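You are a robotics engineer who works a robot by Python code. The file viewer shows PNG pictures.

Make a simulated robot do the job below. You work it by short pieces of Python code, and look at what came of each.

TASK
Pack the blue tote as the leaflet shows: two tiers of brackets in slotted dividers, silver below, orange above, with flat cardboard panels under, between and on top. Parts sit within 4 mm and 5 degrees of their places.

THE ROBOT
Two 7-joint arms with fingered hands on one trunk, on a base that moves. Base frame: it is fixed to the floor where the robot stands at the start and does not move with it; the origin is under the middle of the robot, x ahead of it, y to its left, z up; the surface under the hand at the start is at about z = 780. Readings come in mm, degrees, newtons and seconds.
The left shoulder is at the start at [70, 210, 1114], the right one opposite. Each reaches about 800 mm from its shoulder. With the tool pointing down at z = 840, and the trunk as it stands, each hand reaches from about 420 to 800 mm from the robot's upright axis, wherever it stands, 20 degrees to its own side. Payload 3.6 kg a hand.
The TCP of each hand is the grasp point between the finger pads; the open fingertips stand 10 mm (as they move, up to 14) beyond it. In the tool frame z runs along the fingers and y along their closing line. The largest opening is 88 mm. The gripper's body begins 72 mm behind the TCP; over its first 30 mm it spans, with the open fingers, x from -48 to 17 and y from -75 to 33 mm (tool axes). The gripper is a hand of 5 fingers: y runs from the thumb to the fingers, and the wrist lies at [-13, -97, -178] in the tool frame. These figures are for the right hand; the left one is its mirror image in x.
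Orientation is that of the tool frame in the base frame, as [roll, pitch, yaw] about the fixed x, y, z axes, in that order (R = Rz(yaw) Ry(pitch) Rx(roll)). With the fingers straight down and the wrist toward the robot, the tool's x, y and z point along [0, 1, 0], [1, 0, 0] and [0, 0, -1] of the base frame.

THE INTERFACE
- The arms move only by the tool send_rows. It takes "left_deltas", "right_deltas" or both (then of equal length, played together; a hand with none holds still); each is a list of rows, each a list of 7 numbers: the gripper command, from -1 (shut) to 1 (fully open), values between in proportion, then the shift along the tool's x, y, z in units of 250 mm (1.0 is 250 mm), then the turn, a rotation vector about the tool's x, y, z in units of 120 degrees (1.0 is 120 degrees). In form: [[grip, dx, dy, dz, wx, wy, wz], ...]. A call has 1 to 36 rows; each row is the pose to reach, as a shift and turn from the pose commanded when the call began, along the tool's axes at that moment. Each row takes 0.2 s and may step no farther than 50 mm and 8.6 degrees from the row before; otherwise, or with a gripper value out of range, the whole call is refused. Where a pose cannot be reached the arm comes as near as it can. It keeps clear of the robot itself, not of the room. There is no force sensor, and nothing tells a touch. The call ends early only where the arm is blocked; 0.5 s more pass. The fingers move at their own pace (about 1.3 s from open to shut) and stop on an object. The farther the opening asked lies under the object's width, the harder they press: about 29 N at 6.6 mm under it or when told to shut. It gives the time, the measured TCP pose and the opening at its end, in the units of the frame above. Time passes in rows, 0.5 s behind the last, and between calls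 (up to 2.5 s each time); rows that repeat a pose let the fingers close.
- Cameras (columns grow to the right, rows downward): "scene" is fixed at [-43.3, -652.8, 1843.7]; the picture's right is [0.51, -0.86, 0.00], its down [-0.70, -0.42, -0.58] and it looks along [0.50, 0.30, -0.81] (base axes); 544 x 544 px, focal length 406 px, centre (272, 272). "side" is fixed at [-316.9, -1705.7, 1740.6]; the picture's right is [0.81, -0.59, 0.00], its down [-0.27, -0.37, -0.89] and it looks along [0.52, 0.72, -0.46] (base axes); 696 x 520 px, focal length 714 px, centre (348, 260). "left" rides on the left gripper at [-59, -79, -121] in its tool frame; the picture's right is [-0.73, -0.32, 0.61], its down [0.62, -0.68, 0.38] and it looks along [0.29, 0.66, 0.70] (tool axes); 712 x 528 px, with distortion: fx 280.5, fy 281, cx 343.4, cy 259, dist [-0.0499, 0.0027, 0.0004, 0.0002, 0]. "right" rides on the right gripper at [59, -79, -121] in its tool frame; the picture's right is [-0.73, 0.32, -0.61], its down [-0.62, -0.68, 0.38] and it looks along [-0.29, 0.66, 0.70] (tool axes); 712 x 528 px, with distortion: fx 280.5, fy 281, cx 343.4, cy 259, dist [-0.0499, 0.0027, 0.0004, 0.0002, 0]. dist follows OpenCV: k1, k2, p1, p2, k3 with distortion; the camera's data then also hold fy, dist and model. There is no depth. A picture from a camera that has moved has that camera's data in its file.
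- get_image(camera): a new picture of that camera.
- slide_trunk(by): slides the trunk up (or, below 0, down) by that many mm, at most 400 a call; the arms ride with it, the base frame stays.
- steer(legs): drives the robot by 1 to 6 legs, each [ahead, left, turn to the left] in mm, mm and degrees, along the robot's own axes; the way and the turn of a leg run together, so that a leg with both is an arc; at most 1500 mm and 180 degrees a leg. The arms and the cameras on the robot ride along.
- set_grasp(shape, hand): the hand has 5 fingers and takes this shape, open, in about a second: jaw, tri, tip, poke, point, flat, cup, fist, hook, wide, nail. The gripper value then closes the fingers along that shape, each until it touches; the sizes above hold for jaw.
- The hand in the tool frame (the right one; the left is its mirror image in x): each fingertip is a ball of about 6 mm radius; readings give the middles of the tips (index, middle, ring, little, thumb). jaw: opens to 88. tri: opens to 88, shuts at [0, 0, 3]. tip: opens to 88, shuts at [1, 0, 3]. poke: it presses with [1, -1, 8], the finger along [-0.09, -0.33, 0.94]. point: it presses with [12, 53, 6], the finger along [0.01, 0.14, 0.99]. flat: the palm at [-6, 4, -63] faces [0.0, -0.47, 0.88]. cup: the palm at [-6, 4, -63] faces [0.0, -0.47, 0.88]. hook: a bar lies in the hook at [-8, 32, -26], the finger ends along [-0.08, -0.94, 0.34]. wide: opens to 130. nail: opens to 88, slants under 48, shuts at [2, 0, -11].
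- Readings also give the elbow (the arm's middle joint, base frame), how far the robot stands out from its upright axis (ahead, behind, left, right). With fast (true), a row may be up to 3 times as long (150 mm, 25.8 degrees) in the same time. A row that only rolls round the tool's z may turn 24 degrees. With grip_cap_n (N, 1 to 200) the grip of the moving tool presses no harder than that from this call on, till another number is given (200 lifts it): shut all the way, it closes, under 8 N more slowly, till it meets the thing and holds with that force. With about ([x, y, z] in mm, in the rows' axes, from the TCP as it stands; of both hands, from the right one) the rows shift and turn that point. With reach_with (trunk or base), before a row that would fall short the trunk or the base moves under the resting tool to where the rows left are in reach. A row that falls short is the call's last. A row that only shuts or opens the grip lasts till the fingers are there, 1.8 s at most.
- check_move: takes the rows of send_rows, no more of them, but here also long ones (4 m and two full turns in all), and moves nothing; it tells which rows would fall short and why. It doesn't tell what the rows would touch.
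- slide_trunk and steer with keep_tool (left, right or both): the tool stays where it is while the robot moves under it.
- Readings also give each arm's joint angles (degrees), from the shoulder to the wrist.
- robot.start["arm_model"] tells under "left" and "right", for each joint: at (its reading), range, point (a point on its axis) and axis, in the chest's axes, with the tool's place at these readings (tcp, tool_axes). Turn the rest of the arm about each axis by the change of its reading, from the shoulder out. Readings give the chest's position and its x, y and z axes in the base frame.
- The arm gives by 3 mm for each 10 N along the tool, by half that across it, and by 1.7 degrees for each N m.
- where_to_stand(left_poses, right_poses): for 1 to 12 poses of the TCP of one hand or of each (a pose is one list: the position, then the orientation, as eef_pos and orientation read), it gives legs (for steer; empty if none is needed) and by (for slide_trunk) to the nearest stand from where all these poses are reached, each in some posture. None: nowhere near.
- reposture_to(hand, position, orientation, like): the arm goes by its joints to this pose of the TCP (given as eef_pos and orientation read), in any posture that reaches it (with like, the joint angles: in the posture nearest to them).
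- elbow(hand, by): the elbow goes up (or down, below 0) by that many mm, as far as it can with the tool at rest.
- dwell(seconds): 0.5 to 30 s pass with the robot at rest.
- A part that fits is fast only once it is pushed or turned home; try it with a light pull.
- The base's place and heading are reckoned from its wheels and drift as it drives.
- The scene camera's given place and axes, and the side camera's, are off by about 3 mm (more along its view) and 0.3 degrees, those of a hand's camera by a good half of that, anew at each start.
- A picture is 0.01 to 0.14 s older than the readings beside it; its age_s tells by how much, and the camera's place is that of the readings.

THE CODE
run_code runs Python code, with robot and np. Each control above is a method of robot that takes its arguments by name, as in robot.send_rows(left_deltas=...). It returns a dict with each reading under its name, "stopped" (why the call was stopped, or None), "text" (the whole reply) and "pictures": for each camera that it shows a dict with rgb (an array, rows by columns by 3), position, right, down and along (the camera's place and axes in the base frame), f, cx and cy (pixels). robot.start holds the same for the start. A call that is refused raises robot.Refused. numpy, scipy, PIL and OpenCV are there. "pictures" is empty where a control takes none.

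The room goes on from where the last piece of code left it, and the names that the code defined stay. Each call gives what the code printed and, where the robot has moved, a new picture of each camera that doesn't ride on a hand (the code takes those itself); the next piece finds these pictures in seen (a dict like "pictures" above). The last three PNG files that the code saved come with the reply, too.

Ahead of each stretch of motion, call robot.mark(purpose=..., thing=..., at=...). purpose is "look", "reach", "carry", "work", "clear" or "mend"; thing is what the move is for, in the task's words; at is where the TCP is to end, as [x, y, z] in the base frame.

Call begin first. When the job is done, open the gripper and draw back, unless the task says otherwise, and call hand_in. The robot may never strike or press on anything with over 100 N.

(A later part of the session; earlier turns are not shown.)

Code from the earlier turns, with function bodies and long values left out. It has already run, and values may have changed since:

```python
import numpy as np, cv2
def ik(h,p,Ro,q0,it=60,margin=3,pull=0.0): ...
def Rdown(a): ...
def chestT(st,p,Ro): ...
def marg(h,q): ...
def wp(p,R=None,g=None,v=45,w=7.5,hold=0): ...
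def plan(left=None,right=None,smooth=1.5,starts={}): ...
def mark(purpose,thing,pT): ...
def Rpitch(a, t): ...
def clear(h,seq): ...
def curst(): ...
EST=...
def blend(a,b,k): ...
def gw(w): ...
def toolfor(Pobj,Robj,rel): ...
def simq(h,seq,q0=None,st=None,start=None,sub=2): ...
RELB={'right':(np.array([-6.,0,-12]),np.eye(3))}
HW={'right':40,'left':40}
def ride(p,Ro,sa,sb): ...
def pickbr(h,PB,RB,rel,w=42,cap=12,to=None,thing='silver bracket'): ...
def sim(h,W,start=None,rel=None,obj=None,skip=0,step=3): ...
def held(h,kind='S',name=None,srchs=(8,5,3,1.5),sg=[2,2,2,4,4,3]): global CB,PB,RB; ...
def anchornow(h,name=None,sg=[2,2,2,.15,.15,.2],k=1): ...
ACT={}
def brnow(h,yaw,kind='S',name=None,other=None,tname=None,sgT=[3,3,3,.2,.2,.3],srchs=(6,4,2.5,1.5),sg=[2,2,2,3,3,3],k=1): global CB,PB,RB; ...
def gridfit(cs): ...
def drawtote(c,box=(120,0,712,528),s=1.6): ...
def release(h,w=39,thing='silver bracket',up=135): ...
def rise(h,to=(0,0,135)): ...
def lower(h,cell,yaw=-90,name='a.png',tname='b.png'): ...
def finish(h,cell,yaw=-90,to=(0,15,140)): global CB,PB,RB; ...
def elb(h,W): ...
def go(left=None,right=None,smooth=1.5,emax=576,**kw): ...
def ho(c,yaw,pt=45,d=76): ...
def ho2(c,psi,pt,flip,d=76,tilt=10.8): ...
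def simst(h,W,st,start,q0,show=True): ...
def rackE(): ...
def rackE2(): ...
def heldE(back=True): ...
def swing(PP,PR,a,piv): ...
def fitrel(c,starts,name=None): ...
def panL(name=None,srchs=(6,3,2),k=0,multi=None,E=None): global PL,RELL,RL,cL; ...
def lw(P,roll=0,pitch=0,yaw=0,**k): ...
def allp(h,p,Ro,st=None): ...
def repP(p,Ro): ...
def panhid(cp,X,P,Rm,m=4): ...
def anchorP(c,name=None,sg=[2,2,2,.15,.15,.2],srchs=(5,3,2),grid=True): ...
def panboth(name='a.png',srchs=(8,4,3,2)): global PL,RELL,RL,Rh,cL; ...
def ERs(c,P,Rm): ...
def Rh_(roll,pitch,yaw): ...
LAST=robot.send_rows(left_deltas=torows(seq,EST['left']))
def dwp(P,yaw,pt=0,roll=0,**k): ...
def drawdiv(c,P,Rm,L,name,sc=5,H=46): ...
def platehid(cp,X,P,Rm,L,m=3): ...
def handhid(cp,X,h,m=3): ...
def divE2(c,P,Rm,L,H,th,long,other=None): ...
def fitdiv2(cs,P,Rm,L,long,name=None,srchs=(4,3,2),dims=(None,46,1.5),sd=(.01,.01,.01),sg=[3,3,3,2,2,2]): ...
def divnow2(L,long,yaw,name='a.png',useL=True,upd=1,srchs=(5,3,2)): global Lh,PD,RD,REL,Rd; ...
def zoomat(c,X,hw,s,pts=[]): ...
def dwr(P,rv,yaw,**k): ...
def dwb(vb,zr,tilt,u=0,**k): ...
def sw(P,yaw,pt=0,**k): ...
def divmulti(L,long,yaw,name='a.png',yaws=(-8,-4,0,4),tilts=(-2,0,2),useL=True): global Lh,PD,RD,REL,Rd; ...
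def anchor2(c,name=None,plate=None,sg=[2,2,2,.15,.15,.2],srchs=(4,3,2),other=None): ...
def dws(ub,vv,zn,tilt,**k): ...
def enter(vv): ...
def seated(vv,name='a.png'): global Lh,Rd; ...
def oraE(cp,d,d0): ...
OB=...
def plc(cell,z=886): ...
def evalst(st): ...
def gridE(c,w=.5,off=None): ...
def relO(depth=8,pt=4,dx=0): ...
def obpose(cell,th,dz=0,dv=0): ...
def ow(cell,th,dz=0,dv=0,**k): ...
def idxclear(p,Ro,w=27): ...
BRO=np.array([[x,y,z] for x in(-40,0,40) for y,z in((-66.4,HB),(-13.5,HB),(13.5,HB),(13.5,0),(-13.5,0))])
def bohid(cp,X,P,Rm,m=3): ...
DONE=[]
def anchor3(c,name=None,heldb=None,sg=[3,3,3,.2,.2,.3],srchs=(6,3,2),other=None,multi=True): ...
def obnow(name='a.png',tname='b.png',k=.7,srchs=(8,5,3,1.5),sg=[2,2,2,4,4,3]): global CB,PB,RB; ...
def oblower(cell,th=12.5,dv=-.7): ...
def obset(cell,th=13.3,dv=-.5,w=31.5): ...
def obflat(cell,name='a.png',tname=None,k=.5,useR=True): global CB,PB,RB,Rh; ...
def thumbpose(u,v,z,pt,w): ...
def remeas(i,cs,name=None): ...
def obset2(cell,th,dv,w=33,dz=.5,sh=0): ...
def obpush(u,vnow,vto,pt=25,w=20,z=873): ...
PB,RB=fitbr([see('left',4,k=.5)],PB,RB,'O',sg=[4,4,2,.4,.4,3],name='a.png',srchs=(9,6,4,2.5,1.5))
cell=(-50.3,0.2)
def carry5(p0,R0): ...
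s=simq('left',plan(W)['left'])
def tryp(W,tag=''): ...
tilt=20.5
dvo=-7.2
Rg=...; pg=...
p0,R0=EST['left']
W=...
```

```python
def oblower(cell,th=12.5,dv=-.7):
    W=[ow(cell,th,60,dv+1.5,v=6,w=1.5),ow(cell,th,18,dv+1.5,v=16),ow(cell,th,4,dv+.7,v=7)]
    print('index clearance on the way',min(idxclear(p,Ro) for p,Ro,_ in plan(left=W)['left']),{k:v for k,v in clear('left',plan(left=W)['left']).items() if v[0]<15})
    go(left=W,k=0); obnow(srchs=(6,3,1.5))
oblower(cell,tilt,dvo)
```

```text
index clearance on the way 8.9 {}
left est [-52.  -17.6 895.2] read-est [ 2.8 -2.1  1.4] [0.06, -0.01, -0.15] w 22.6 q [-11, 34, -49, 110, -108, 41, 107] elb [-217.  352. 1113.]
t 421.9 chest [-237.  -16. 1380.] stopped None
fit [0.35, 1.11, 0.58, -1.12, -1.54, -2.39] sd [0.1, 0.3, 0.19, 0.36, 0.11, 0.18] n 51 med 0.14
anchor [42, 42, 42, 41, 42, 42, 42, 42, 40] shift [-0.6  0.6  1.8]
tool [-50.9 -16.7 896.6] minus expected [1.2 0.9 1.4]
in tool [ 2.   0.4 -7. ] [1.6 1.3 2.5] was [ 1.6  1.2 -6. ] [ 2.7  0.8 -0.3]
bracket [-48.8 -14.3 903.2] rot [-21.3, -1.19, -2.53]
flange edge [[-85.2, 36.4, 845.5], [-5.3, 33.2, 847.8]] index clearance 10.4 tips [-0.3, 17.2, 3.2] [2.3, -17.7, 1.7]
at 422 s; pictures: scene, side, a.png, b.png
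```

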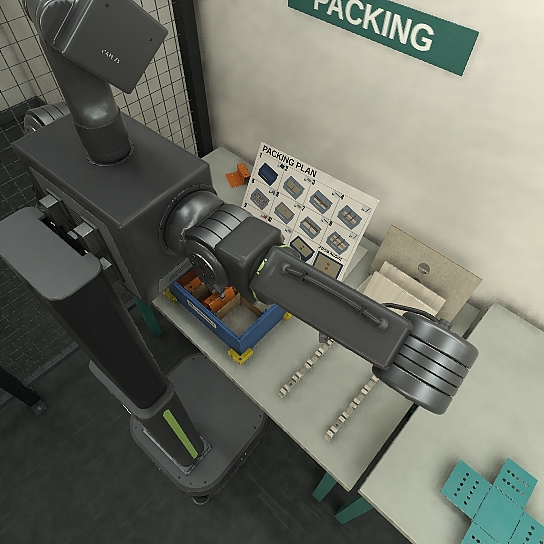

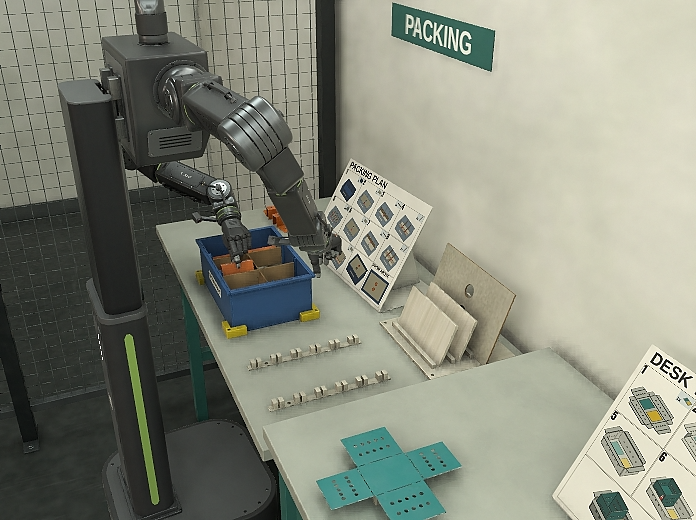

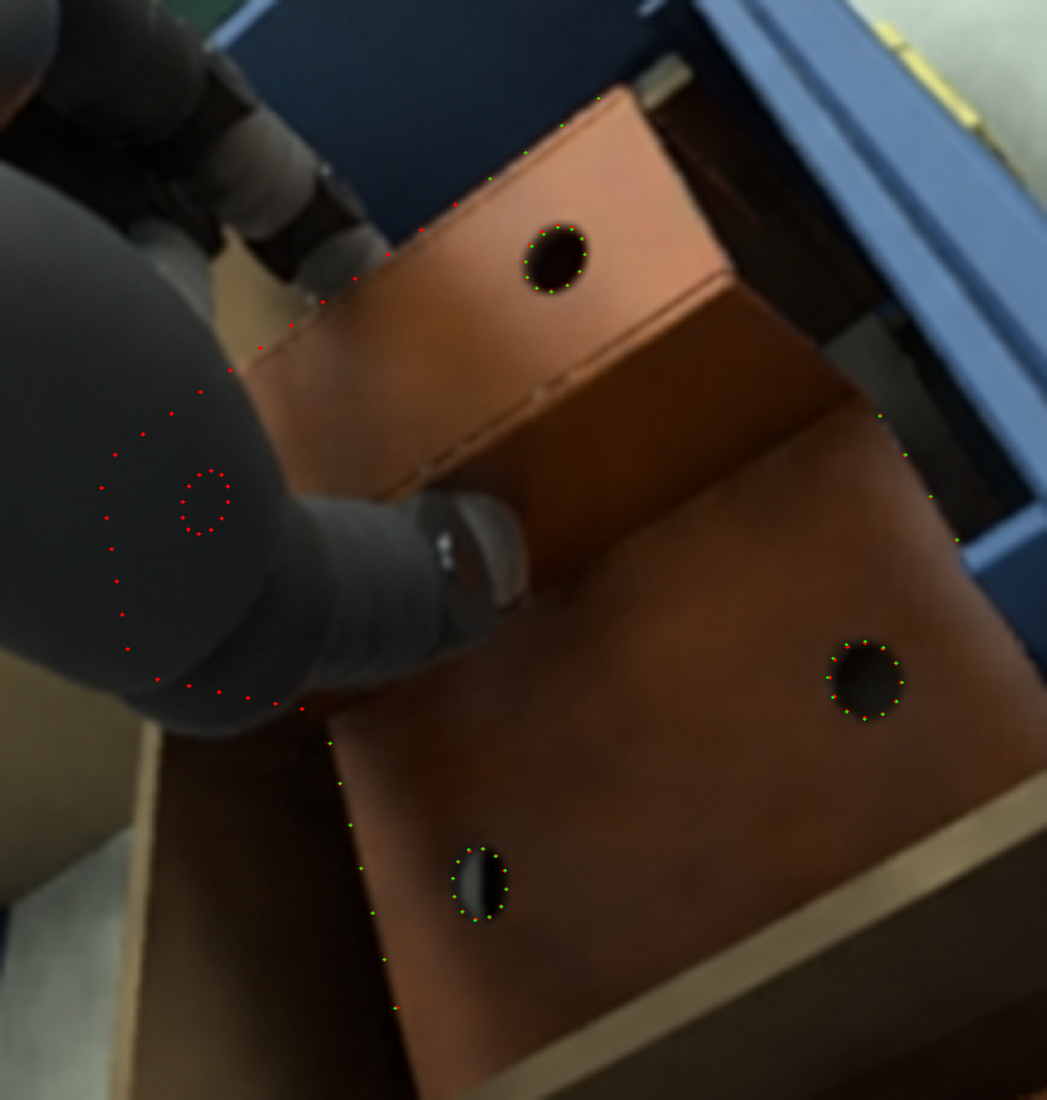

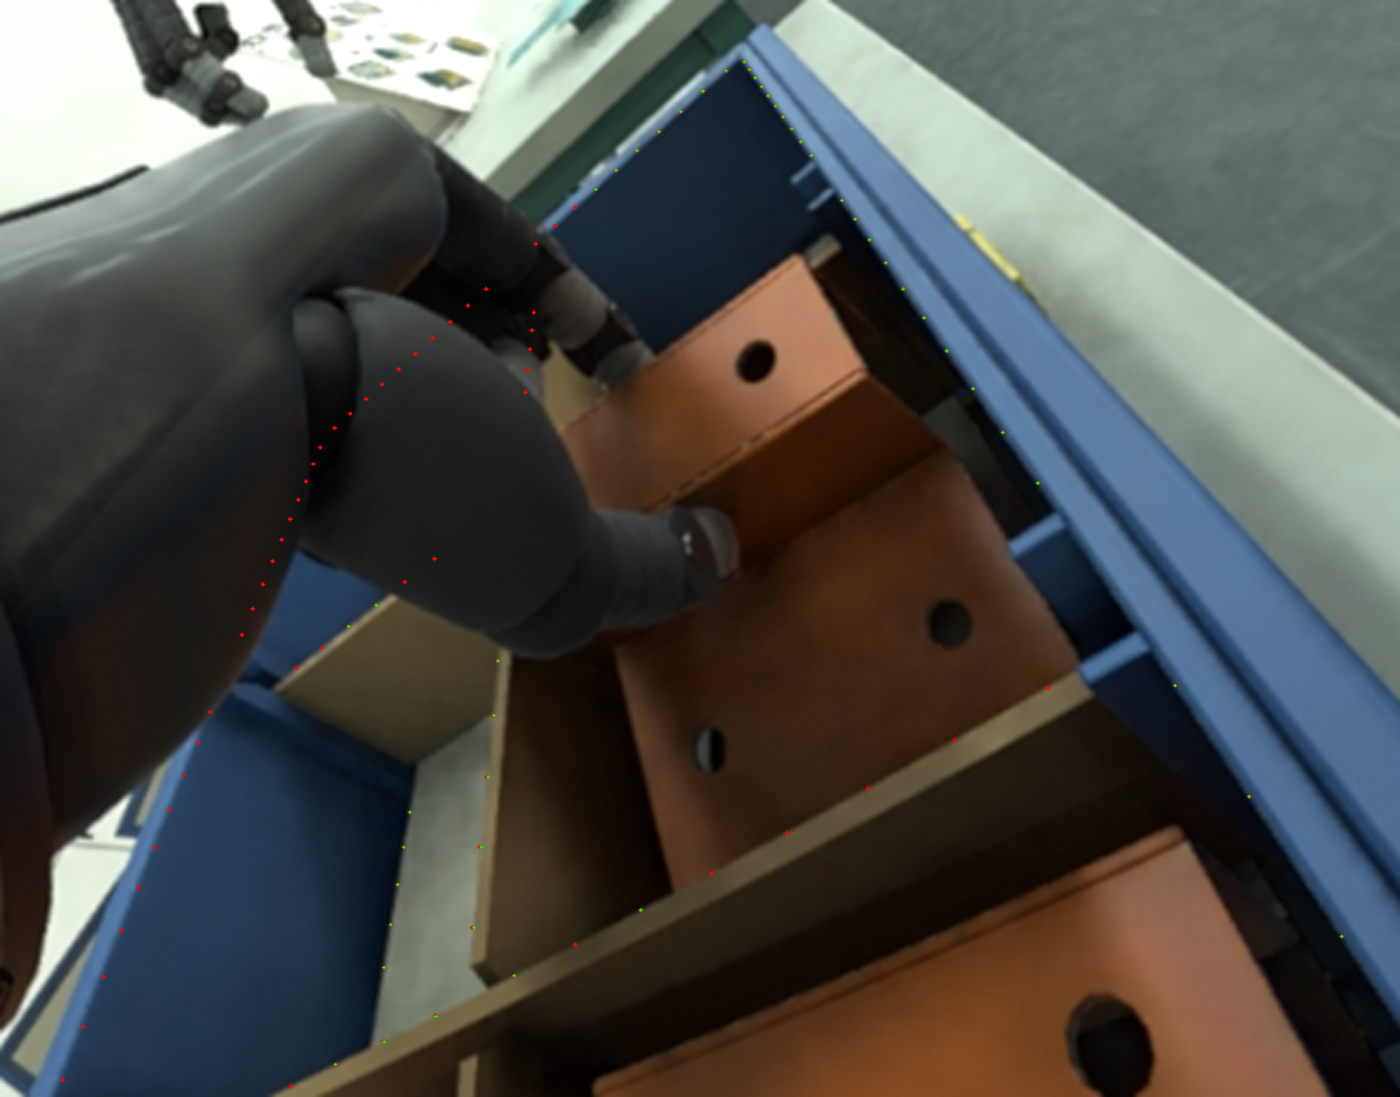

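```python
w1=ow(cell,tilt,.7,dvo,v=3,w=1.5); print('index clearance open',idxclear(w1['p'],w1['R'],33))
go(left=[w1],k=0); obnow(srchs=(6,3,1.5))
```

```text
index clearance open 3.4
left est [-52.4 -19.4 891.3] read-est [ 1.6 -1.  -0.1] [0.12, 0.16, -0.27] w 22.6 q [-12, 33, -49, 110, -111, 40, 110] elb [-217.  346. 1114.]
t 422.9 chest [-237.  -16. 1380.] stopped None
fit [-0.76, -0.34, -0.51, 0.34, -0.13, 3.35] sd [0.14, 0.36, 0.23, 0.44, 0.14, 0.22] n 46 med 0.23
anchor [43, 43, 43, 43, 43, 43, 12, 19, 19] shift [-0.8  0.8  0.5]
tool [-52.8 -18.8 891.5] minus expected [-0.4  0.6  0.2]
in tool [ 1.2  0.5 -6.4] [ 1.8  2.7 -0.6] was [ 2.   0.4 -7. ] [1.6 1.3 2.5]
bracket [-51.4 -16.8 897.6] rot [-19.92, -0.63, 3.23]
flange edge [[-94.2, 31.4, 842.2], [-14.3, 36.0, 842.3]] index clearance 5.3 tips [-0.3, 17.2, 3.2] [1.2, -18.9, 2.2]
at 423 s; pictures: scene, side, a.png, b.png
```

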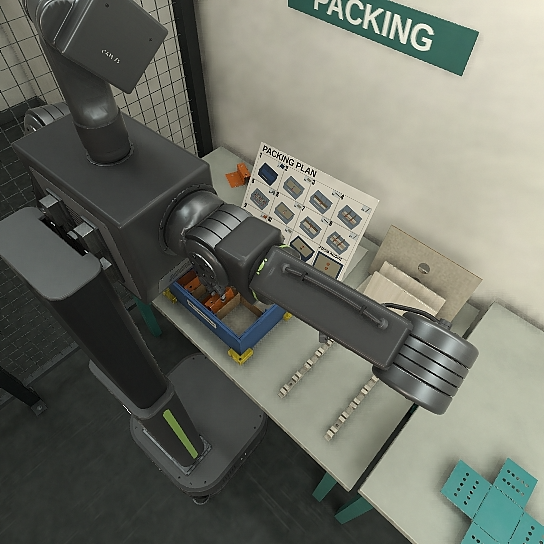

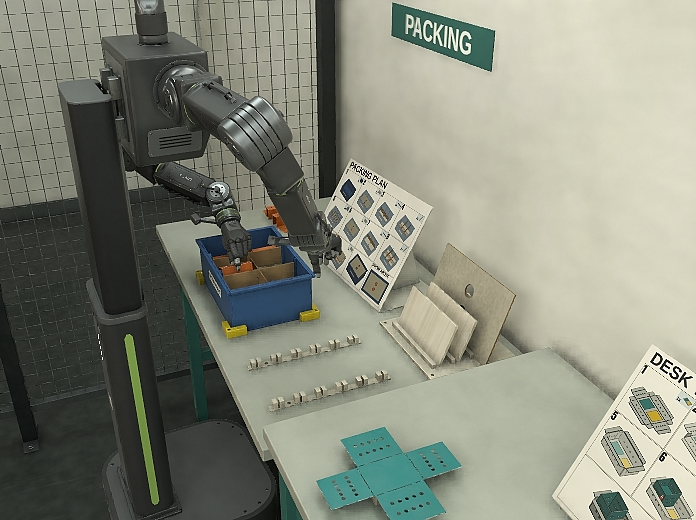

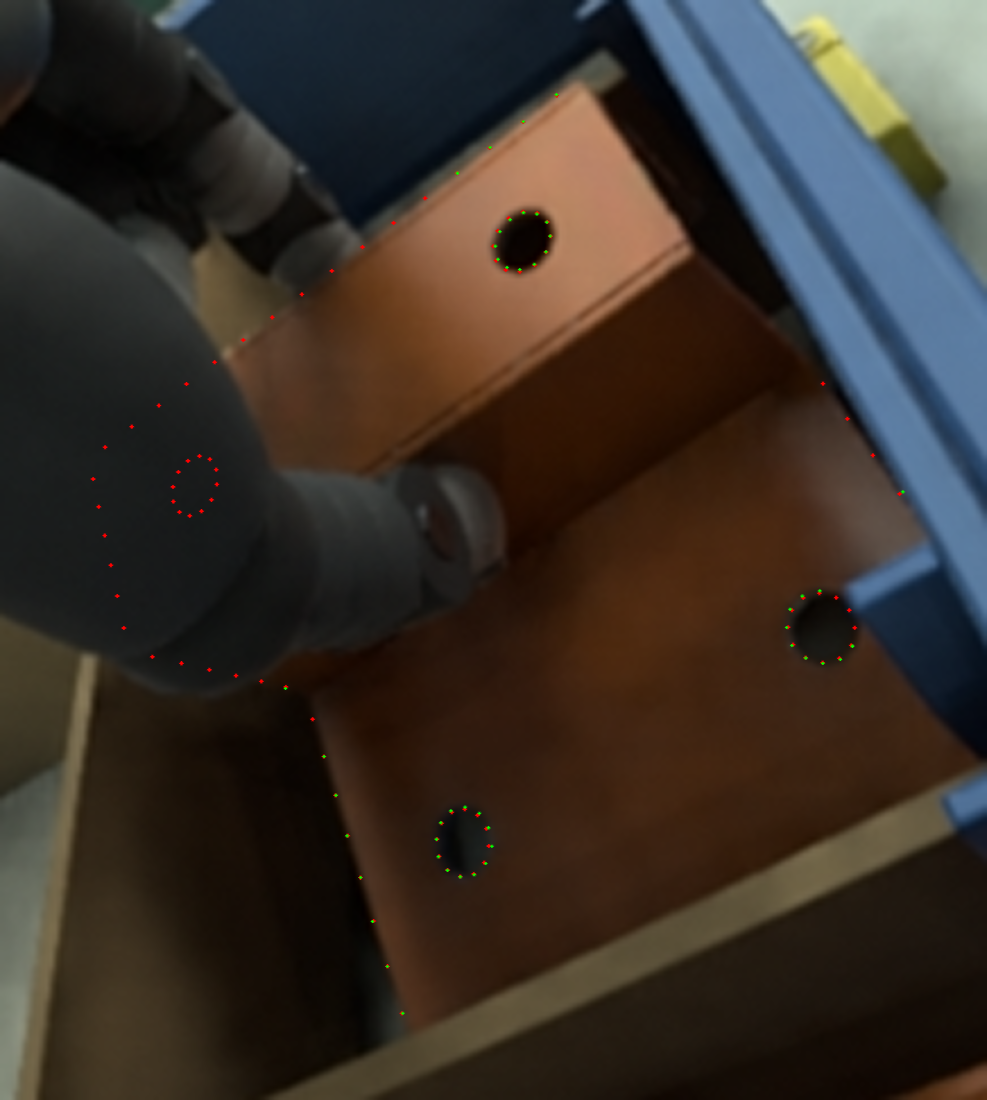

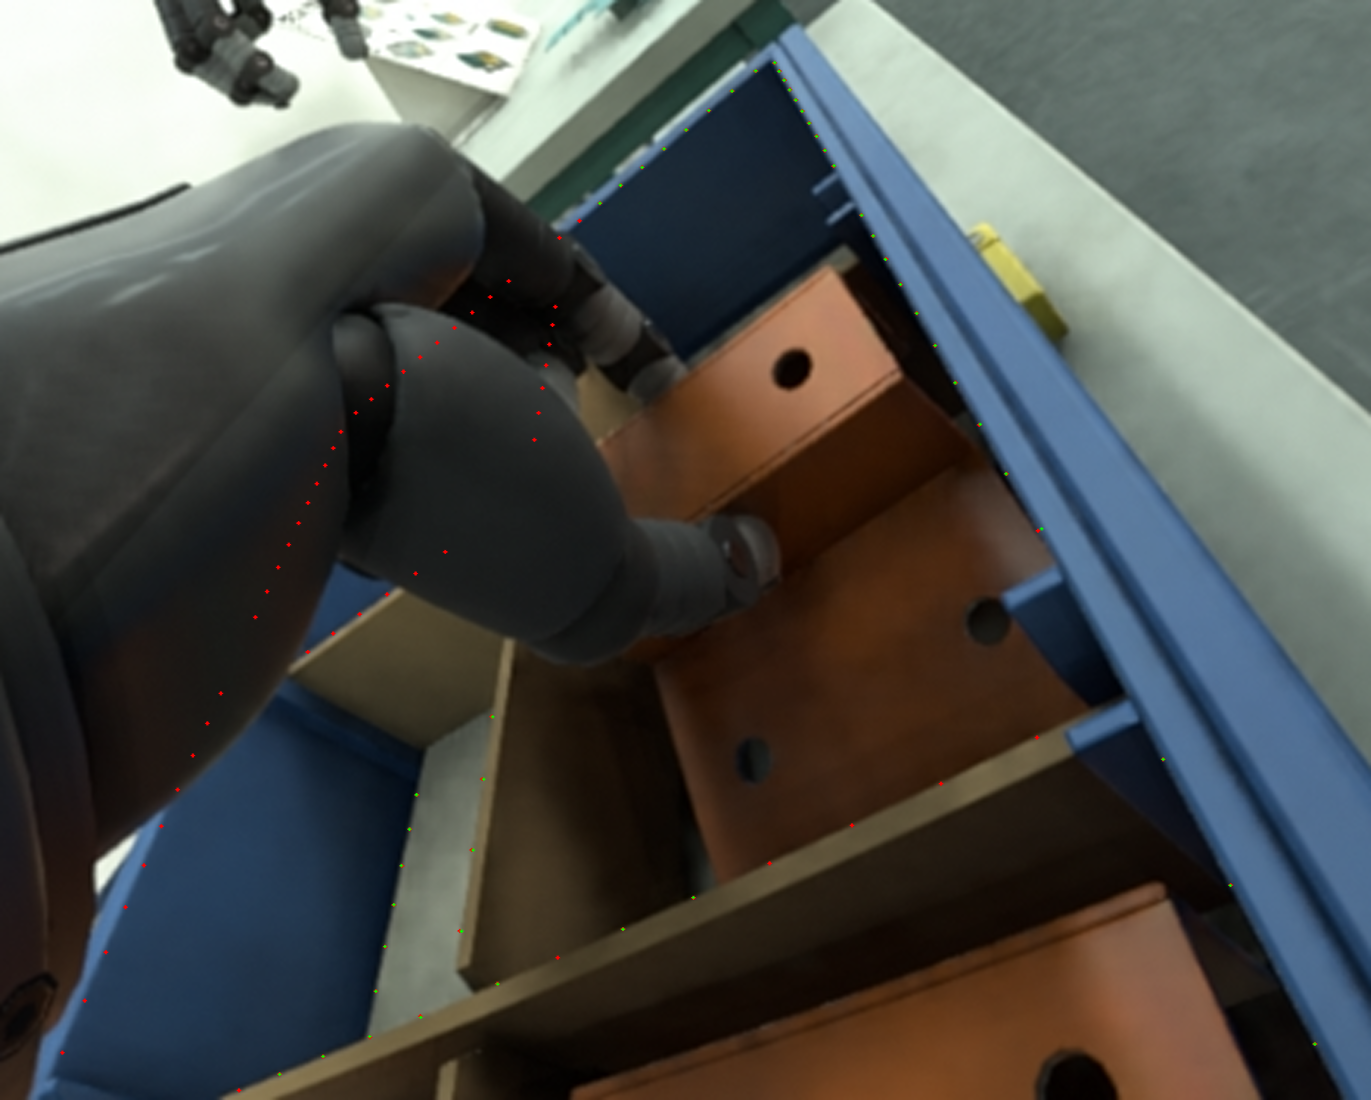

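```python
w1=ow(cell,tilt,1.0,dvo,v=2,w=1.2); p1,R1=blend(EST['left'],(w1['p'],w1['R']),.8)
go(left=[wp(p1,R1,v=2,w=1.2)],k=0); obnow(srchs=(6,3,1.5))
```

```text
left est [-52. -19. 892.] read-est [ 0.3 -2.1 -0.5] [-0.03, 0.04, -0.27] w 22.7 q [-10, 33, -50, 109, -108, 42, 108] elb [-212.  347. 1110.]
t 424.1 chest [-237.  -16. 1380.] stopped None
fit [-0.08, -0.42, 0.18, 1.29, -0.17, 0.22] sd [0.11, 0.29, 0.19, 0.39, 0.13, 0.18] n 52 med 0.22
anchor [41, 40, 41, 41, 40, 41, -11, 14, 14] shift [-1.2  0.5 -0.4]
tool [-52.7 -18.5 891. ] minus expected [-0.7  0.4 -1. ]
in tool [ 1.1  0.9 -6.4] [ 3.1  2.9 -0.7] was [ 1.2  0.5 -6.4] [ 1.8  2.7 -0.6]
bracket [-51.3 -17.  897.2] rot [-18.98, -0.19, 0.7]
flange edge [[-91.9, 34.0, 842.6], [-11.9, 35.0, 842.7]] index clearance 5.3 tips [-0.3, 17.2, 3.2] [1.2, -18.9, 2.2]
at 424 s; pictures: scene, side, a.png, b.png
```

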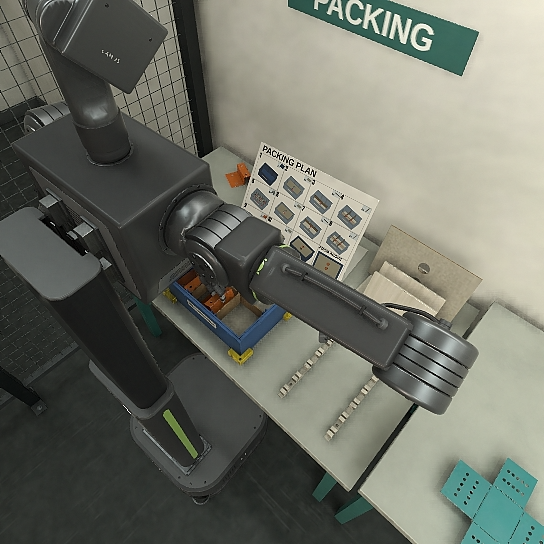

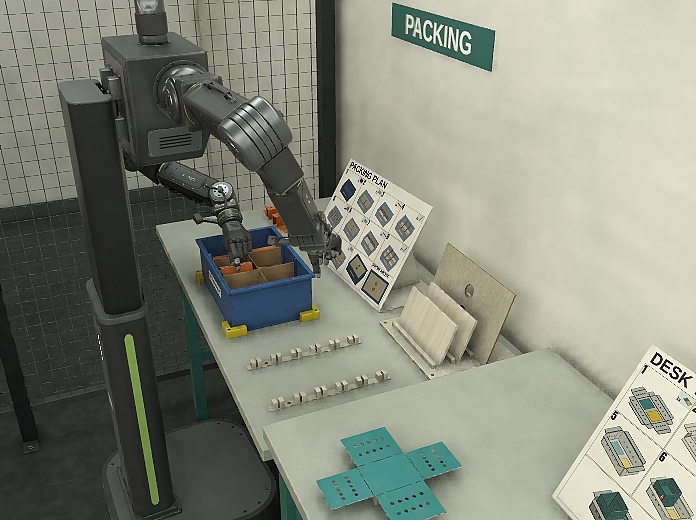

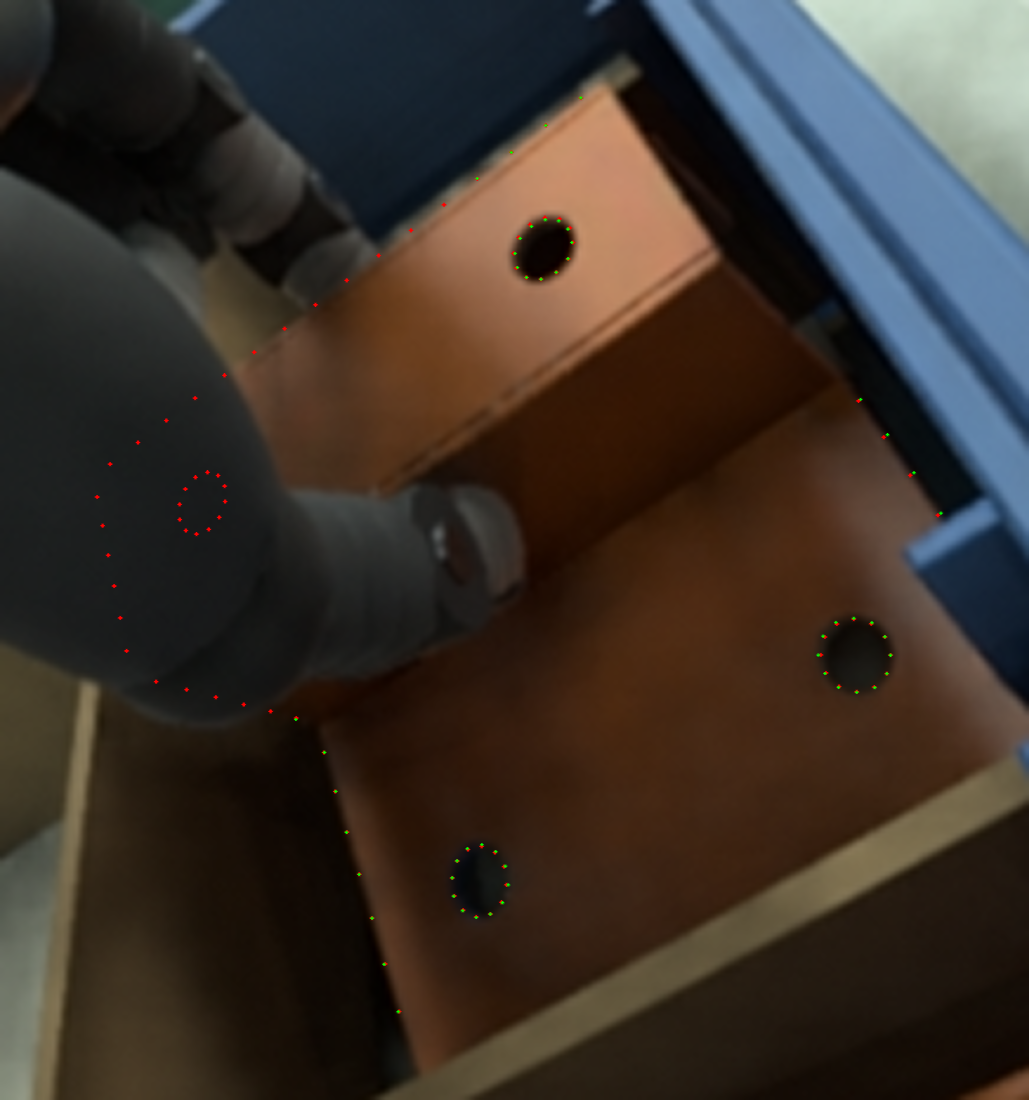

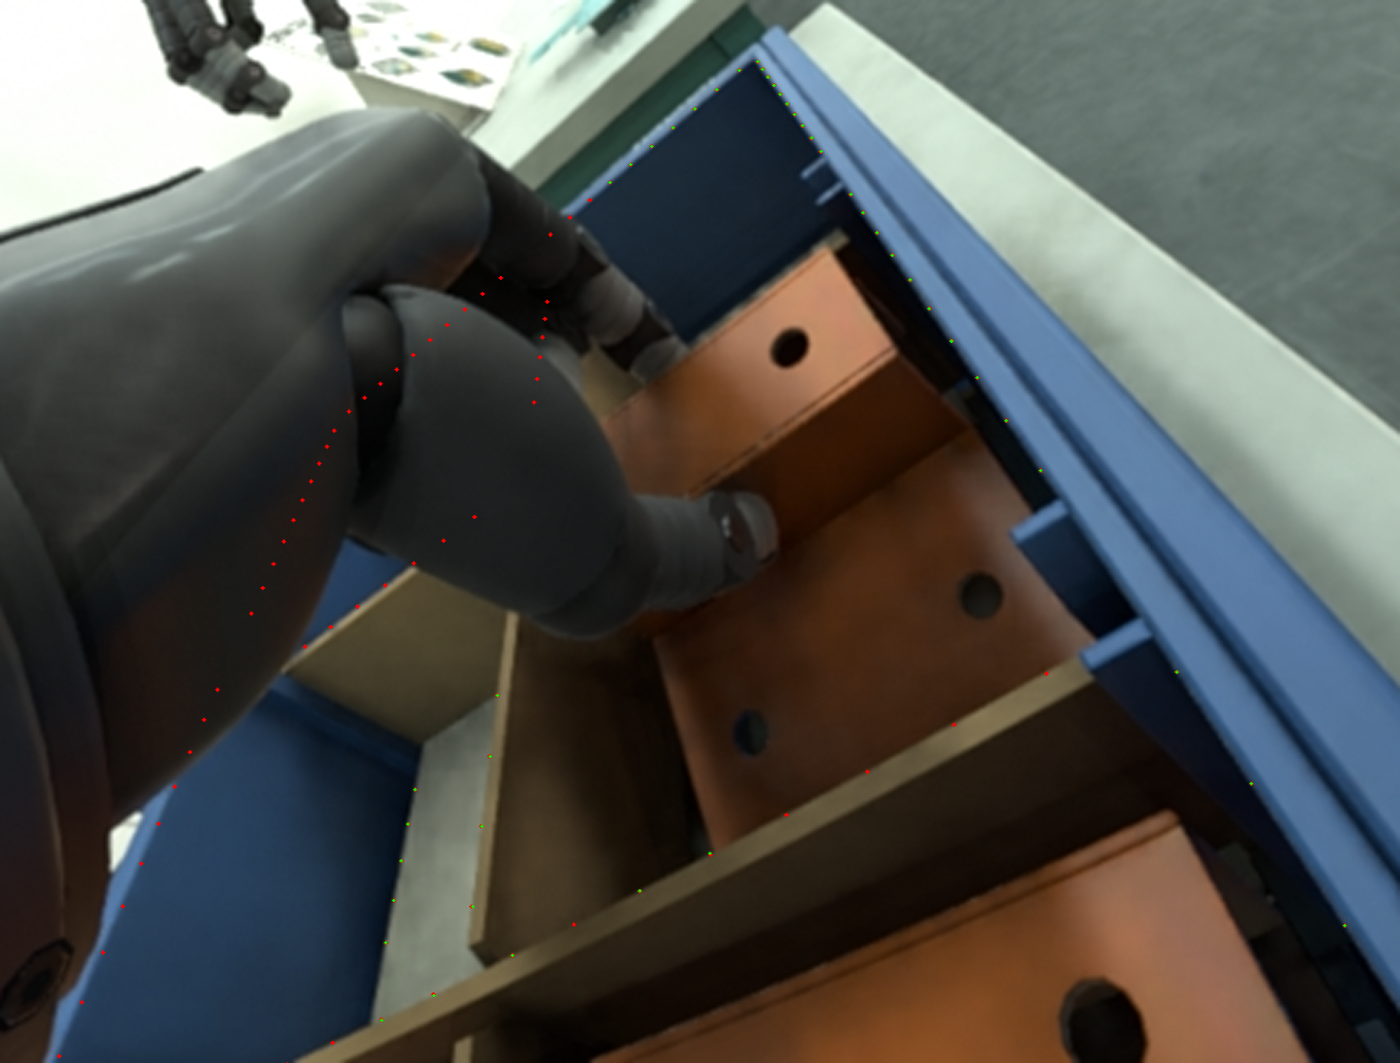

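```python
p0,R0=ACT['left']; EST['left']=blend(EST['left'],ACT['left'],1); p1=p0+[1.2,-1.2,0]
print(idxclear(p1,R0,33))
mark('clear','orange bracket',p0+[0,0,70])
go(left=[wp(p1,R0,v=1,hold=1),wp(p1,R0,g=gw(33),v=2,hold=1)],k=0,quiet=True,smooth=0.01)
ctr=obflat(cell); print(LAST['left_width'],LAST['left_fingertips'][0],LAST['left_fingertips'][4])
```

```text
2.9
anchor [49, 49, 49, 36, 49, 49, 49, 49, 49] shift [0.1 0.1 1.2]
fit [-0.3, 1.54, 0.41, 1.44] sd [0.11, 0.13, 0.12, 0.13] n 49 med 0.14
CENTRE [-49.1   0.7 842.7] yaw -1.09
fit [0.2, -3.96, -0.92] sd [0.11, 0.22, 0.46] n 34 med 0.2
right cam [-49.   -3.2 842.7]
32.8 [0.3, 21.9, 2.6] [0.4, -22.7, 3.1]
at 426 s; pictures: scene, side, a.png, c.png
```

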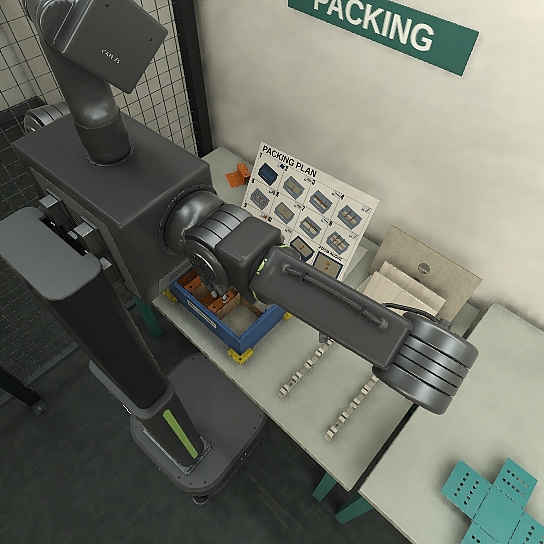

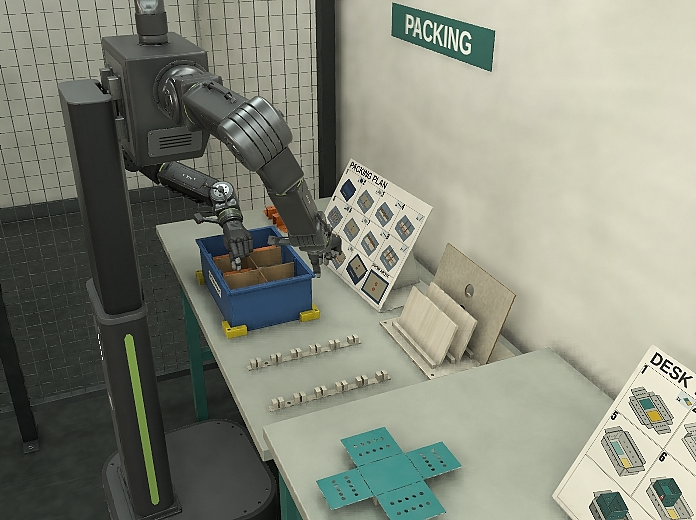

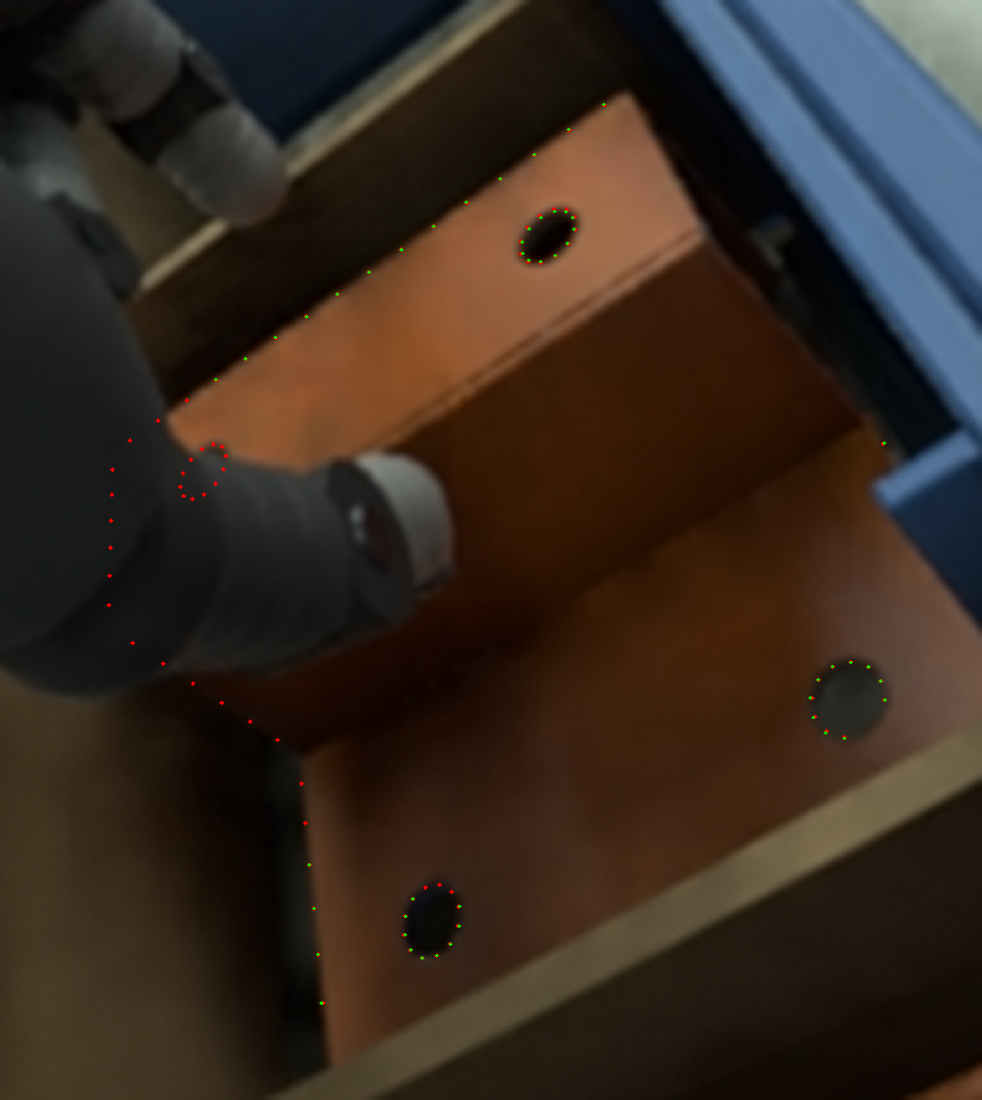

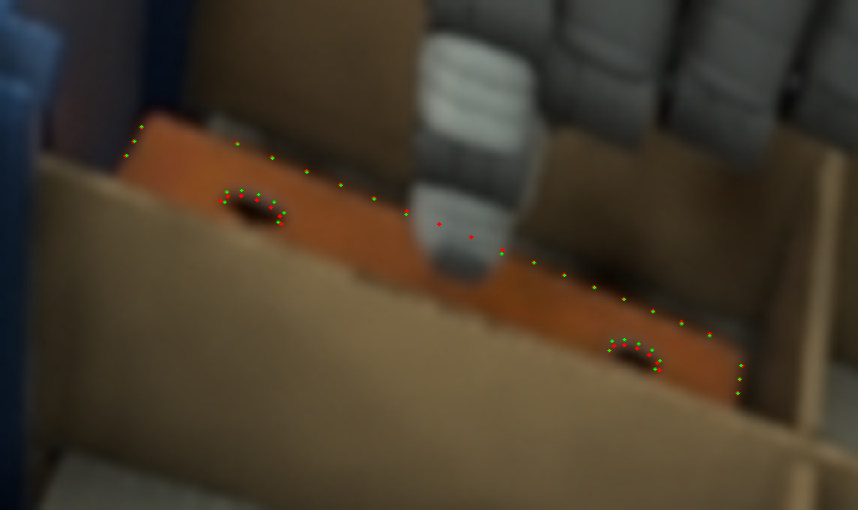

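```python
DONE.append((PB.copy()+[0,-.7,-.8],RB.copy()))
print(curst())
```

```text
(np.float64(-237.23745470802774), np.float64(-16.36172512607211), np.float64(2.6923518537640767), np.float64(1379.7))
at 426 s; pictures: none, as the robot has not moved
```

```python
def obw(cell,th,dz,dv,**k): return wp(*toolfor(*obpose(cell,th,dz,dv),relO()),**k)
def pgof(n): return toolfor(OB[n][0],Rdown(OB[n][1]),relO())
def seqs():
    S={}
    p4,R4=pgof('O4'); p3,R3_=pgof('O3'); p6,R6=pgof('O6')
    c4=(50.3,.2); c3=(-50.3,-99.7); c6=(50.3,-99.7)
    S['to4']=[wp([150,380,950],Rpitch(-100,5)),wp(p4+[0,0,50],R4),wp(p4,R4)]
    S['c4']=[wp(p4+[0,0,40],R4),wp(p4+[-30,-60,150],R4),obw(c4,15,92,50),obw(c4,20,68,-6),obw(c4,20,0,-7)]
    S['to3']=[wp([50,-10,960],Rpitch(-85,15)),wp([140,200,970],Rpitch(0,5)),wp([215,380,900],Rpitch(80,4)),wp(p3+[0,0,50],R3_),wp(p3,R3_)]
    S['c3']=[wp(p3+[0,0,40],R3_),wp(p3+[-20,-60,140],Rpitch(70,4)),wp([100,160,980],Rpitch(-10,8)),obw(c3,17,92,60),obw(c3,22,68,-6),obw(c3,22,0,-7)]
    S['to6']=[wp([-50,-110,970],Rpitch(-88,15)),wp([230,250,970],Rpitch(-50,5)),wp([400,365,900],Rpitch(-30,4)),wp(p6+[0,0,50],R6),wp(p6,R6)]
    S['c6']=[wp(p6+[0,0,40],R6),wp([330,350,940],Rpitch(-40,4)),wp([170,150,985],Rpitch(-75,8)),obw(c6,17,92,60),obw(c6,22,68,-6),obw(c6,22,0,-7)]
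    return S
W0=[wp(EST['left'][0]+[0,2,20],EST['left'][1],v=15),wp([-45,40,985],Rpitch(-80,8))]
st0=curst(); e0,q0,_,_=simst('left',W0,st0,EST['left'],LAST['left_joint angles'])
for st in [(-240,160,-30,1380),(-240,160,-15,1380),(-240,100,-10,1380)]:
    print(st); e=ride(*e0,st0,st); q=q0
    for k,W in seqs().items():
        print('  ',k,end=' '); e,q,m,pl=simst('left',W,st,e,q)
```

```text
left 6 rows; margin 5 j 4 row 5 err 0.2 dq 12 elb v 387 348 end [-18, 42, -40, 139, -140, 57, 147]
(-240, 160, -30, 1380)
   to4 left 14 rows; margin 5 j 4 row 0 err 0.3 dq 49 elb v 576 511 end [3, 58, -46, 37, -34, 64, 42]
   c4 left 18 rows; margin 1 j 7 row 13 err 0.3 dq 37 elb v 569 416 end [4, 32, -56, 101, -142, 16, 162]
   to3 left 30 rows; margin 0 j 2 row 2 err 148.8 dq 60 elb v 420 137 end [64, -3, 142, 75, -157, -22, 118]
   c3 left 31 rows; margin 0 j 2 row 5 err 683.5 dq 20 elb v 170 73 end [116, -23, 147, 144, -164, 81, 36]
   to6 left 21 rows; margin 0 j 2 row 0 err 678.2 dq 103 elb v 360 73 end [20, 21, 41, 38, -137, 42, 112]
   c6 left 20 rows; margin 0 j 6 row 7 err 0.3 dq 15 elb v 374 249 end [-10, -14, -13, 87, -135, 47, 104]
(-240, 160, -15, 1380)
   to4 left 13 rows; margin 5 j 6 row 12 err 0.3 dq 17 elb v 621 498 end [23, 41, -30, 26, -77, 75, 50]
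   c4 left 18 rows; margin 7 j 6 row 0 err 0.3 dq 17 elb v 612 402 end [7, 18, -55, 92, -122, 29, 131]
   to3 left 30 rows; margin 0 j 2 row 4 err 176.1 dq 65 elb v 405 175 end [63, -16, 135, 63, -164, -33, 125]
   c3 left 31 rows; margin 0 j 2 row 2 err 218.4 dq 143 elb v 222 170 end [25, -23, 147, 2, -58, -50, -149]
   to6 left 21 rows; margin 0 j 2 row 0 err 206.5 dq 28 elb v 418 198 end [54, 13, 147, 19, -58, -31, -106]
   c6 left 20 rows; margin 0 j 2 row 6 err 165.2 dq 33 elb v 378 170 end [43, -23, 147, 26, -49, -81, -154]
(-240, 100, -10, 1380)
   to4 left 14 rows; margin 0 j 4 row 11 err 143.1 dq 25 elb v 574 384 end [48, 28, -41, 2, -80, 81, 26]
   c4 left 18 rows; margin 0 j 6 row 0 err 15.8 dq 30 elb v 571 403 end [31, 31, -89, 96, -123, 9, 155]
   to3 left 30 rows; margin 0 j 2 row 2 err 156.9 dq 64 elb v 419 155 end [62, -13, 132, 59, -162, -32, 120]
   c3 left 31 rows; margin 0 j 2 row 2 err 717.5 dq 96 elb v 195 143 end [104, -23, 147, 144, -164, 81, 19]
   to6 left 21 rows; margin 0 j 2 row 0 err 704.9 dq 137 elb v 376 143 end [34, 25, -36, 31, -85, 27, 115]
   c6 left 20 rows; margin 5 j 7 row 13 err 65.3 dq 26 elb v 536 318 end [28, 14, -83, 83, -122, 13, 150]
at 426 s; pictures: none, as the robot has not moved
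```

```python
st=(-240,160,-30,1380)
for n in ('O4','O3','O6'):
    print(n,end=' '); allp('left',*pgof(n),st=st)
for c_ in [(50.3,.2),(-50.3,-99.7),(50.3,-99.7)]:
    allp('left',*toolfor(*obpose(c_,21,0,-7),relO()),st=st)
e=ride(*e0,st0,st); print(e[0])
for q in ([10,50,-70,130,50,-45,-40],):
  qq,err=ik('left',*chestT(st,*e),np.array(q,float),it=100,margin=0); print(np.round(qq),err)
  e_=e
  for k,W in seqs().items():
        print('  ',k,end=' '); e_,qq,m,pl=simst('left',W,st,e_,qq)
```

```text
O4 [229. 480. 810.]
     [36, 59, -130, 37, -149, -64, -159] 13 [158, 462, -156]
     [-5, 45, 4, 37, 100, -76, -130] 4 [78, 431, -217]
     [-5, 50, -11, 37, 115, -72, -132] 9 [80, 444, -203]
     [-2, 55, -29, 37, 132, -67, -135] 13 [88, 454, -190]
     [4, 59, -49, 37, 148, -64, -139] 15 [99, 462, -178]
     [32, 60, -119, 37, -158, -63, -156] 5 [149, 465, -157]
     [36, 59, -130, 37, 31, 64, 21] 16 [158, 462, -156]
     [-5, 48, -3, 37, -73, 74, 49] 7 [79, 438, -210]
     [-2, 55, -29, 37, -48, 67, 45] 13 [88, 454, -190]
     [7, 60, -60, 37, -23, 63, 38] 18 [106, 465, -172]
     [22, 62, -96, 37, 4, 62, 30] 19 [131, 468, -160]
O3 [233. 422. 810.]
     [62, -6, 138, 75, -145, -24, 110] 9 [330, 200, -163]
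     [55, -12, 124, 75, -119, -31, 95] 10 [308, 172, -189]
     [46, -16, 109, 75, -102, -40, 89] 6 [279, 153, -217]
     [17, -14, 62, 75, -66, -70, 93] 9 [171, 164, -287]
     [62, -6, 138, 75, 35, 24, -70] 9 [330, 200, -163]
     [51, -15, 116, 75, 70, 36, -89] 8 [294, 161, -203]
     [17, -14, 62, 75, 114, 70, -87] 9 [171, 164, -287]
     [51, 53, -118, 75, -115, 70, -4] 10 [221, 440, -140]
O6 [427. 368. 810.]
     [54, 22, 143, 38, -35, -44, -117] 3 [280, 342, -183]
     [36, 13, 88, 38, 7, -49, -90] 31 [240, 311, -236]
     [18, 23, 32, 38, 50, -39, -65] 36 [178, 347, -255]
     [17, 43, -29, 38, 102, -20, -55] 36 [163, 409, -217]
     [47, 49, -120, 38, -114, -17, -132] 27 [222, 425, -162]
     [54, 22, 143, 38, 145, 44, 63] 3 [280, 342, -183]
     [20, 21, 39, 38, -136, 41, 113] 28 [184, 340, -256]
     [15, 38, -12, 38, -94, 25, 126] 36 [160, 395, -230]
     [32, 50, -77, 38, -2, 11, 86] 36 [189, 429, -183]
[ 50. -18. 893.]
     [-21, -8, -6, 101, 52, -56, -81] 14 [-12, 164, -294]
     [-14, 15, -28, 101, 57, -35, -61] 37 [21, 277, -298]
     [3, 33, -56, 101, 40, -15, -21] 42 [101, 357, -270]
     [32, 39, -95, 101, -45, -17, 86] 42 [204, 382, -219]
     [59, 29, -131, 101, -57, -37, 121] 15 [297, 343, -160]
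     [-21, -8, -6, 101, -128, 56, 99] 14 [-12, 164, -294]
     [-14, 15, -28, 101, -123, 35, 119] 37 [21, 277, -298]
     [3, 33, -56, 101, -140, 15, 159] 12 [101, 357, -270]
     [47, 36, -114, 101, 125, 26, -72] 32 [253, 370, -189]
[ -50. -118.  893.]
     [-19, -8, -32, 93, 34, -33, -60] 15 [-5, 156, -294]
     [-3, 9, -55, 93, 14, -22, -13] 31 [67, 236, -307]
     [18, 17, -83, 93, -22, -24, 49] 40 [166, 275, -286]
     [41, 14, -112, 93, -36, -37, 90] 35 [262, 261, -235]
     [60, 1, -137, 93, -35, -51, 118] 9 [324, 200, -172]
     [-19, -8, -32, 93, -146, 33, 120] 15 [-5, 156, -294]
     [-8, 5, -49, 93, -159, 24, 153] 5 [46, 219, -307]
     [30, 17, -97, 93, 148, 30, -108] 15 [216, 275, -263]
     [47, 12, -119, 93, 143, 40, -82] 20 [281, 250, -220]
     [60, 1, -137, 93, 145, 51, -62] 9 [324, 200, -172]
[  50. -118.  893.]
     [-7, -5, -24, 87, 46, -40, -64] 17 [60, 172, -305]
     [6, 12, -48, 87, 42, -24, -34] 35 [119, 255, -301]
     [26, 22, -78, 87, 1, -14, 33] 44 [203, 299, -263]
     [49, 20, -110, 87, -42, -24, 102] 36 [286, 292, -203]
     [67, 8, -139, 87, -46, -40, 133] 8 [342, 235, -140]
     [-7, -5, -24, 87, -134, 40, 116] 17 [60, 172, -305]
     [2, 8, -42, 87, -135, 28, 137] 28 [101, 237, -305]
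     [38, 23, -94, 87, 152, 17, -105] 11 [246, 303, -235]
     [54, 18, -118, 87, 135, 27, -69] 28 [303, 282, -187]
     [67, 8, -139, 87, 134, 40, -47] 8 [342, 235, -140]
[-47.8 103.6 985.3]
[  1.  53. -61. 139.  35. -46. -16.] 0.278268228588003
   to4 left 14 rows; margin 0 j 3 row 7 err 32.5 dq 112 elb v 576 509 end [0, 57, -38, 37, 139, -66, -137]
   c4 left 18 rows; margin 0 j 1 row 3 err 0.3 dq 41 elb v 599 415 end [0, 30, -51, 101, 44, -19, -28]
   to3 left 30 rows; margin 0 j 2 row 17 err 0.1 dq 14 elb v 426 228 end [11, -10, 50, 75, -57, -76, 97]
   c3 left 31 rows; margin 0 j 2 row 5 err 0.3 dq 9 elb v 428 212 end [-2, 11, -57, 93, 11, -21, -7]
   to6 left 21 rows; margin 13 j 4 row 8 err 0.2 dq 20 elb v 564 328 end [16, 40, -21, 38, 94, -22, -53]
   c6 left 20 rows; margin 18 j 4 row 11 err 0.2 dq 20 elb v 569 327 end [12, 17, -59, 87, 36, -18, -18]
at 426 s; pictures: none, as the robot has not moved
```

```python
for st in [st0,(-237,60,3,1380),(-237,60,3,1340),(-237,160,0,1380),(-237,160,-10,1380)]:
    print(np.round(st)); print('O3',end=' '); allp('left',*pgof('O3'),st=st)
```

```text
[-237.  -16.    3. 1380.]
O3 [233. 422. 810.]
     [54, -5, 116, 32, -153, -42, 110] 10 [309, 212, -192]
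     [37, -3, 53, 32, -84, -57, 99] 19 [270, 218, -234]
     [31, 12, -9, 32, -27, -72, 110] 9 [250, 271, -242]
     [43, 24, -74, 32, 29, -71, 128] 9 [272, 312, -209]
     [59, 19, -143, 32, 86, -57, 138] 4 [311, 295, -171]
     [59, -1, 140, 32, -4, 41, -60] 7 [320, 226, -178]
     [45, -6, 84, 32, 64, 49, -79] 16 [290, 207, -214]
     [33, 1, 30, 32, 118, 64, -78] 17 [258, 235, -242]
     [40, 24, -66, 32, -158, 72, -54] 6 [267, 310, -214]
     [56, 22, -126, 32, -108, 61, -43] 19 [302, 305, -178]
[-237   60    3 1380]
O3 [233. 422. 810.]
     [56, -16, 119, 40, -158, -43, 117] 5 [311, 154, -181]
     [31, -10, 36, 40, -74, -67, 103] 12 [246, 175, -249]
     [27, 0, 6, 40, -45, -76, 109] 4 [235, 213, -259]
     [53, 20, -108, 40, 54, -74, 144] 7 [299, 292, -188]
     [62, 14, -141, 40, 82, -63, 148] 6 [323, 269, -163]
     [62, -11, 143, 40, -10, 42, -51] 4 [327, 173, -163]
     [35, -14, 52, 40, 92, 61, -78] 8 [257, 160, -239]
     [28, -3, 13, 40, 128, 74, -73] 7 [236, 203, -258]
     [53, 20, -108, 40, -126, 74, -36] 7 [299, 292, -188]
[-237   60    3 1340]
O3 [233. 422. 810.]
     [28, -15, 35, 56, -71, -71, 93] 8 [229, 150, -256]
     [26, -12, 27, 56, -64, -75, 94] 6 [223, 164, -262]
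     [62, 26, -118, 56, 61, -77, 150] 4 [315, 324, -147]
     [66, 24, -126, 56, 67, -73, 152] 7 [325, 316, -136]
     [69, 22, -135, 56, 74, -70, 153] 11 [333, 307, -126]
     [71, 19, -143, 56, 80, -66, 154] 4 [341, 296, -118]
     [28, -15, 35, 56, 109, 71, -87] 8 [229, 150, -256]
     [26, -12, 27, 56, 116, 75, -86] 6 [223, 164, -262]
     [62, 26, -118, 56, -119, 77, -30] 4 [315, 324, -147]
     [66, 24, -126, 56, -113, 73, -28] 7 [325, 316, -136]
     [69, 22, -135, 56, -106, 70, -27] 11 [333, 307, -126]
     [71, 19, -143, 56, -100, 66, -26] 4 [341, 296, -118]
[-237  160    0 1380]
O3 [233. 422. 810.]
     [57, 13, -122, 44, 68, -76, 156] 4 [317, 254, -178]
     [60, 11, -130, 44, 75, -73, 157] 7 [323, 247, -170]
     [62, 9, -138, 44, 82, -70, 157] 8 [328, 239, -164]
     [57, 13, -122, 44, -112, 76, -24] 4 [317, 254, -178]
     [60, 11, -130, 44, -105, 73, -23] 7 [323, 247, -170]
     [62, 9, -138, 44, -98, 70, -23] 8 [328, 239, -164]
[-237  160  -10 1380]
O3 [233. 422. 810.]
     [56, 28, -117, 59, 64, -77, 164] 3 [295, 335, -169]
     [60, 26, -126, 59, 70, -74, 165] 6 [306, 327, -159]
     [63, 24, -134, 59, 77, -70, 167] 5 [317, 317, -150]
     [66, 21, -142, 59, 83, -66, 167] 4 [326, 305, -142]
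     [56, 28, -117, 59, -116, 77, -16] 3 [295, 335, -169]
     [60, 26, -126, 59, -110, 74, -15] 7 [306, 327, -159]
     [63, 24, -134, 59, -103, 70, -13] 11 [317, 317, -150]
     [66, 21, -142, 59, -97, 66, -13] 4 [326, 305, -142]
at 426 s; pictures: none, as the robot has not moved
```

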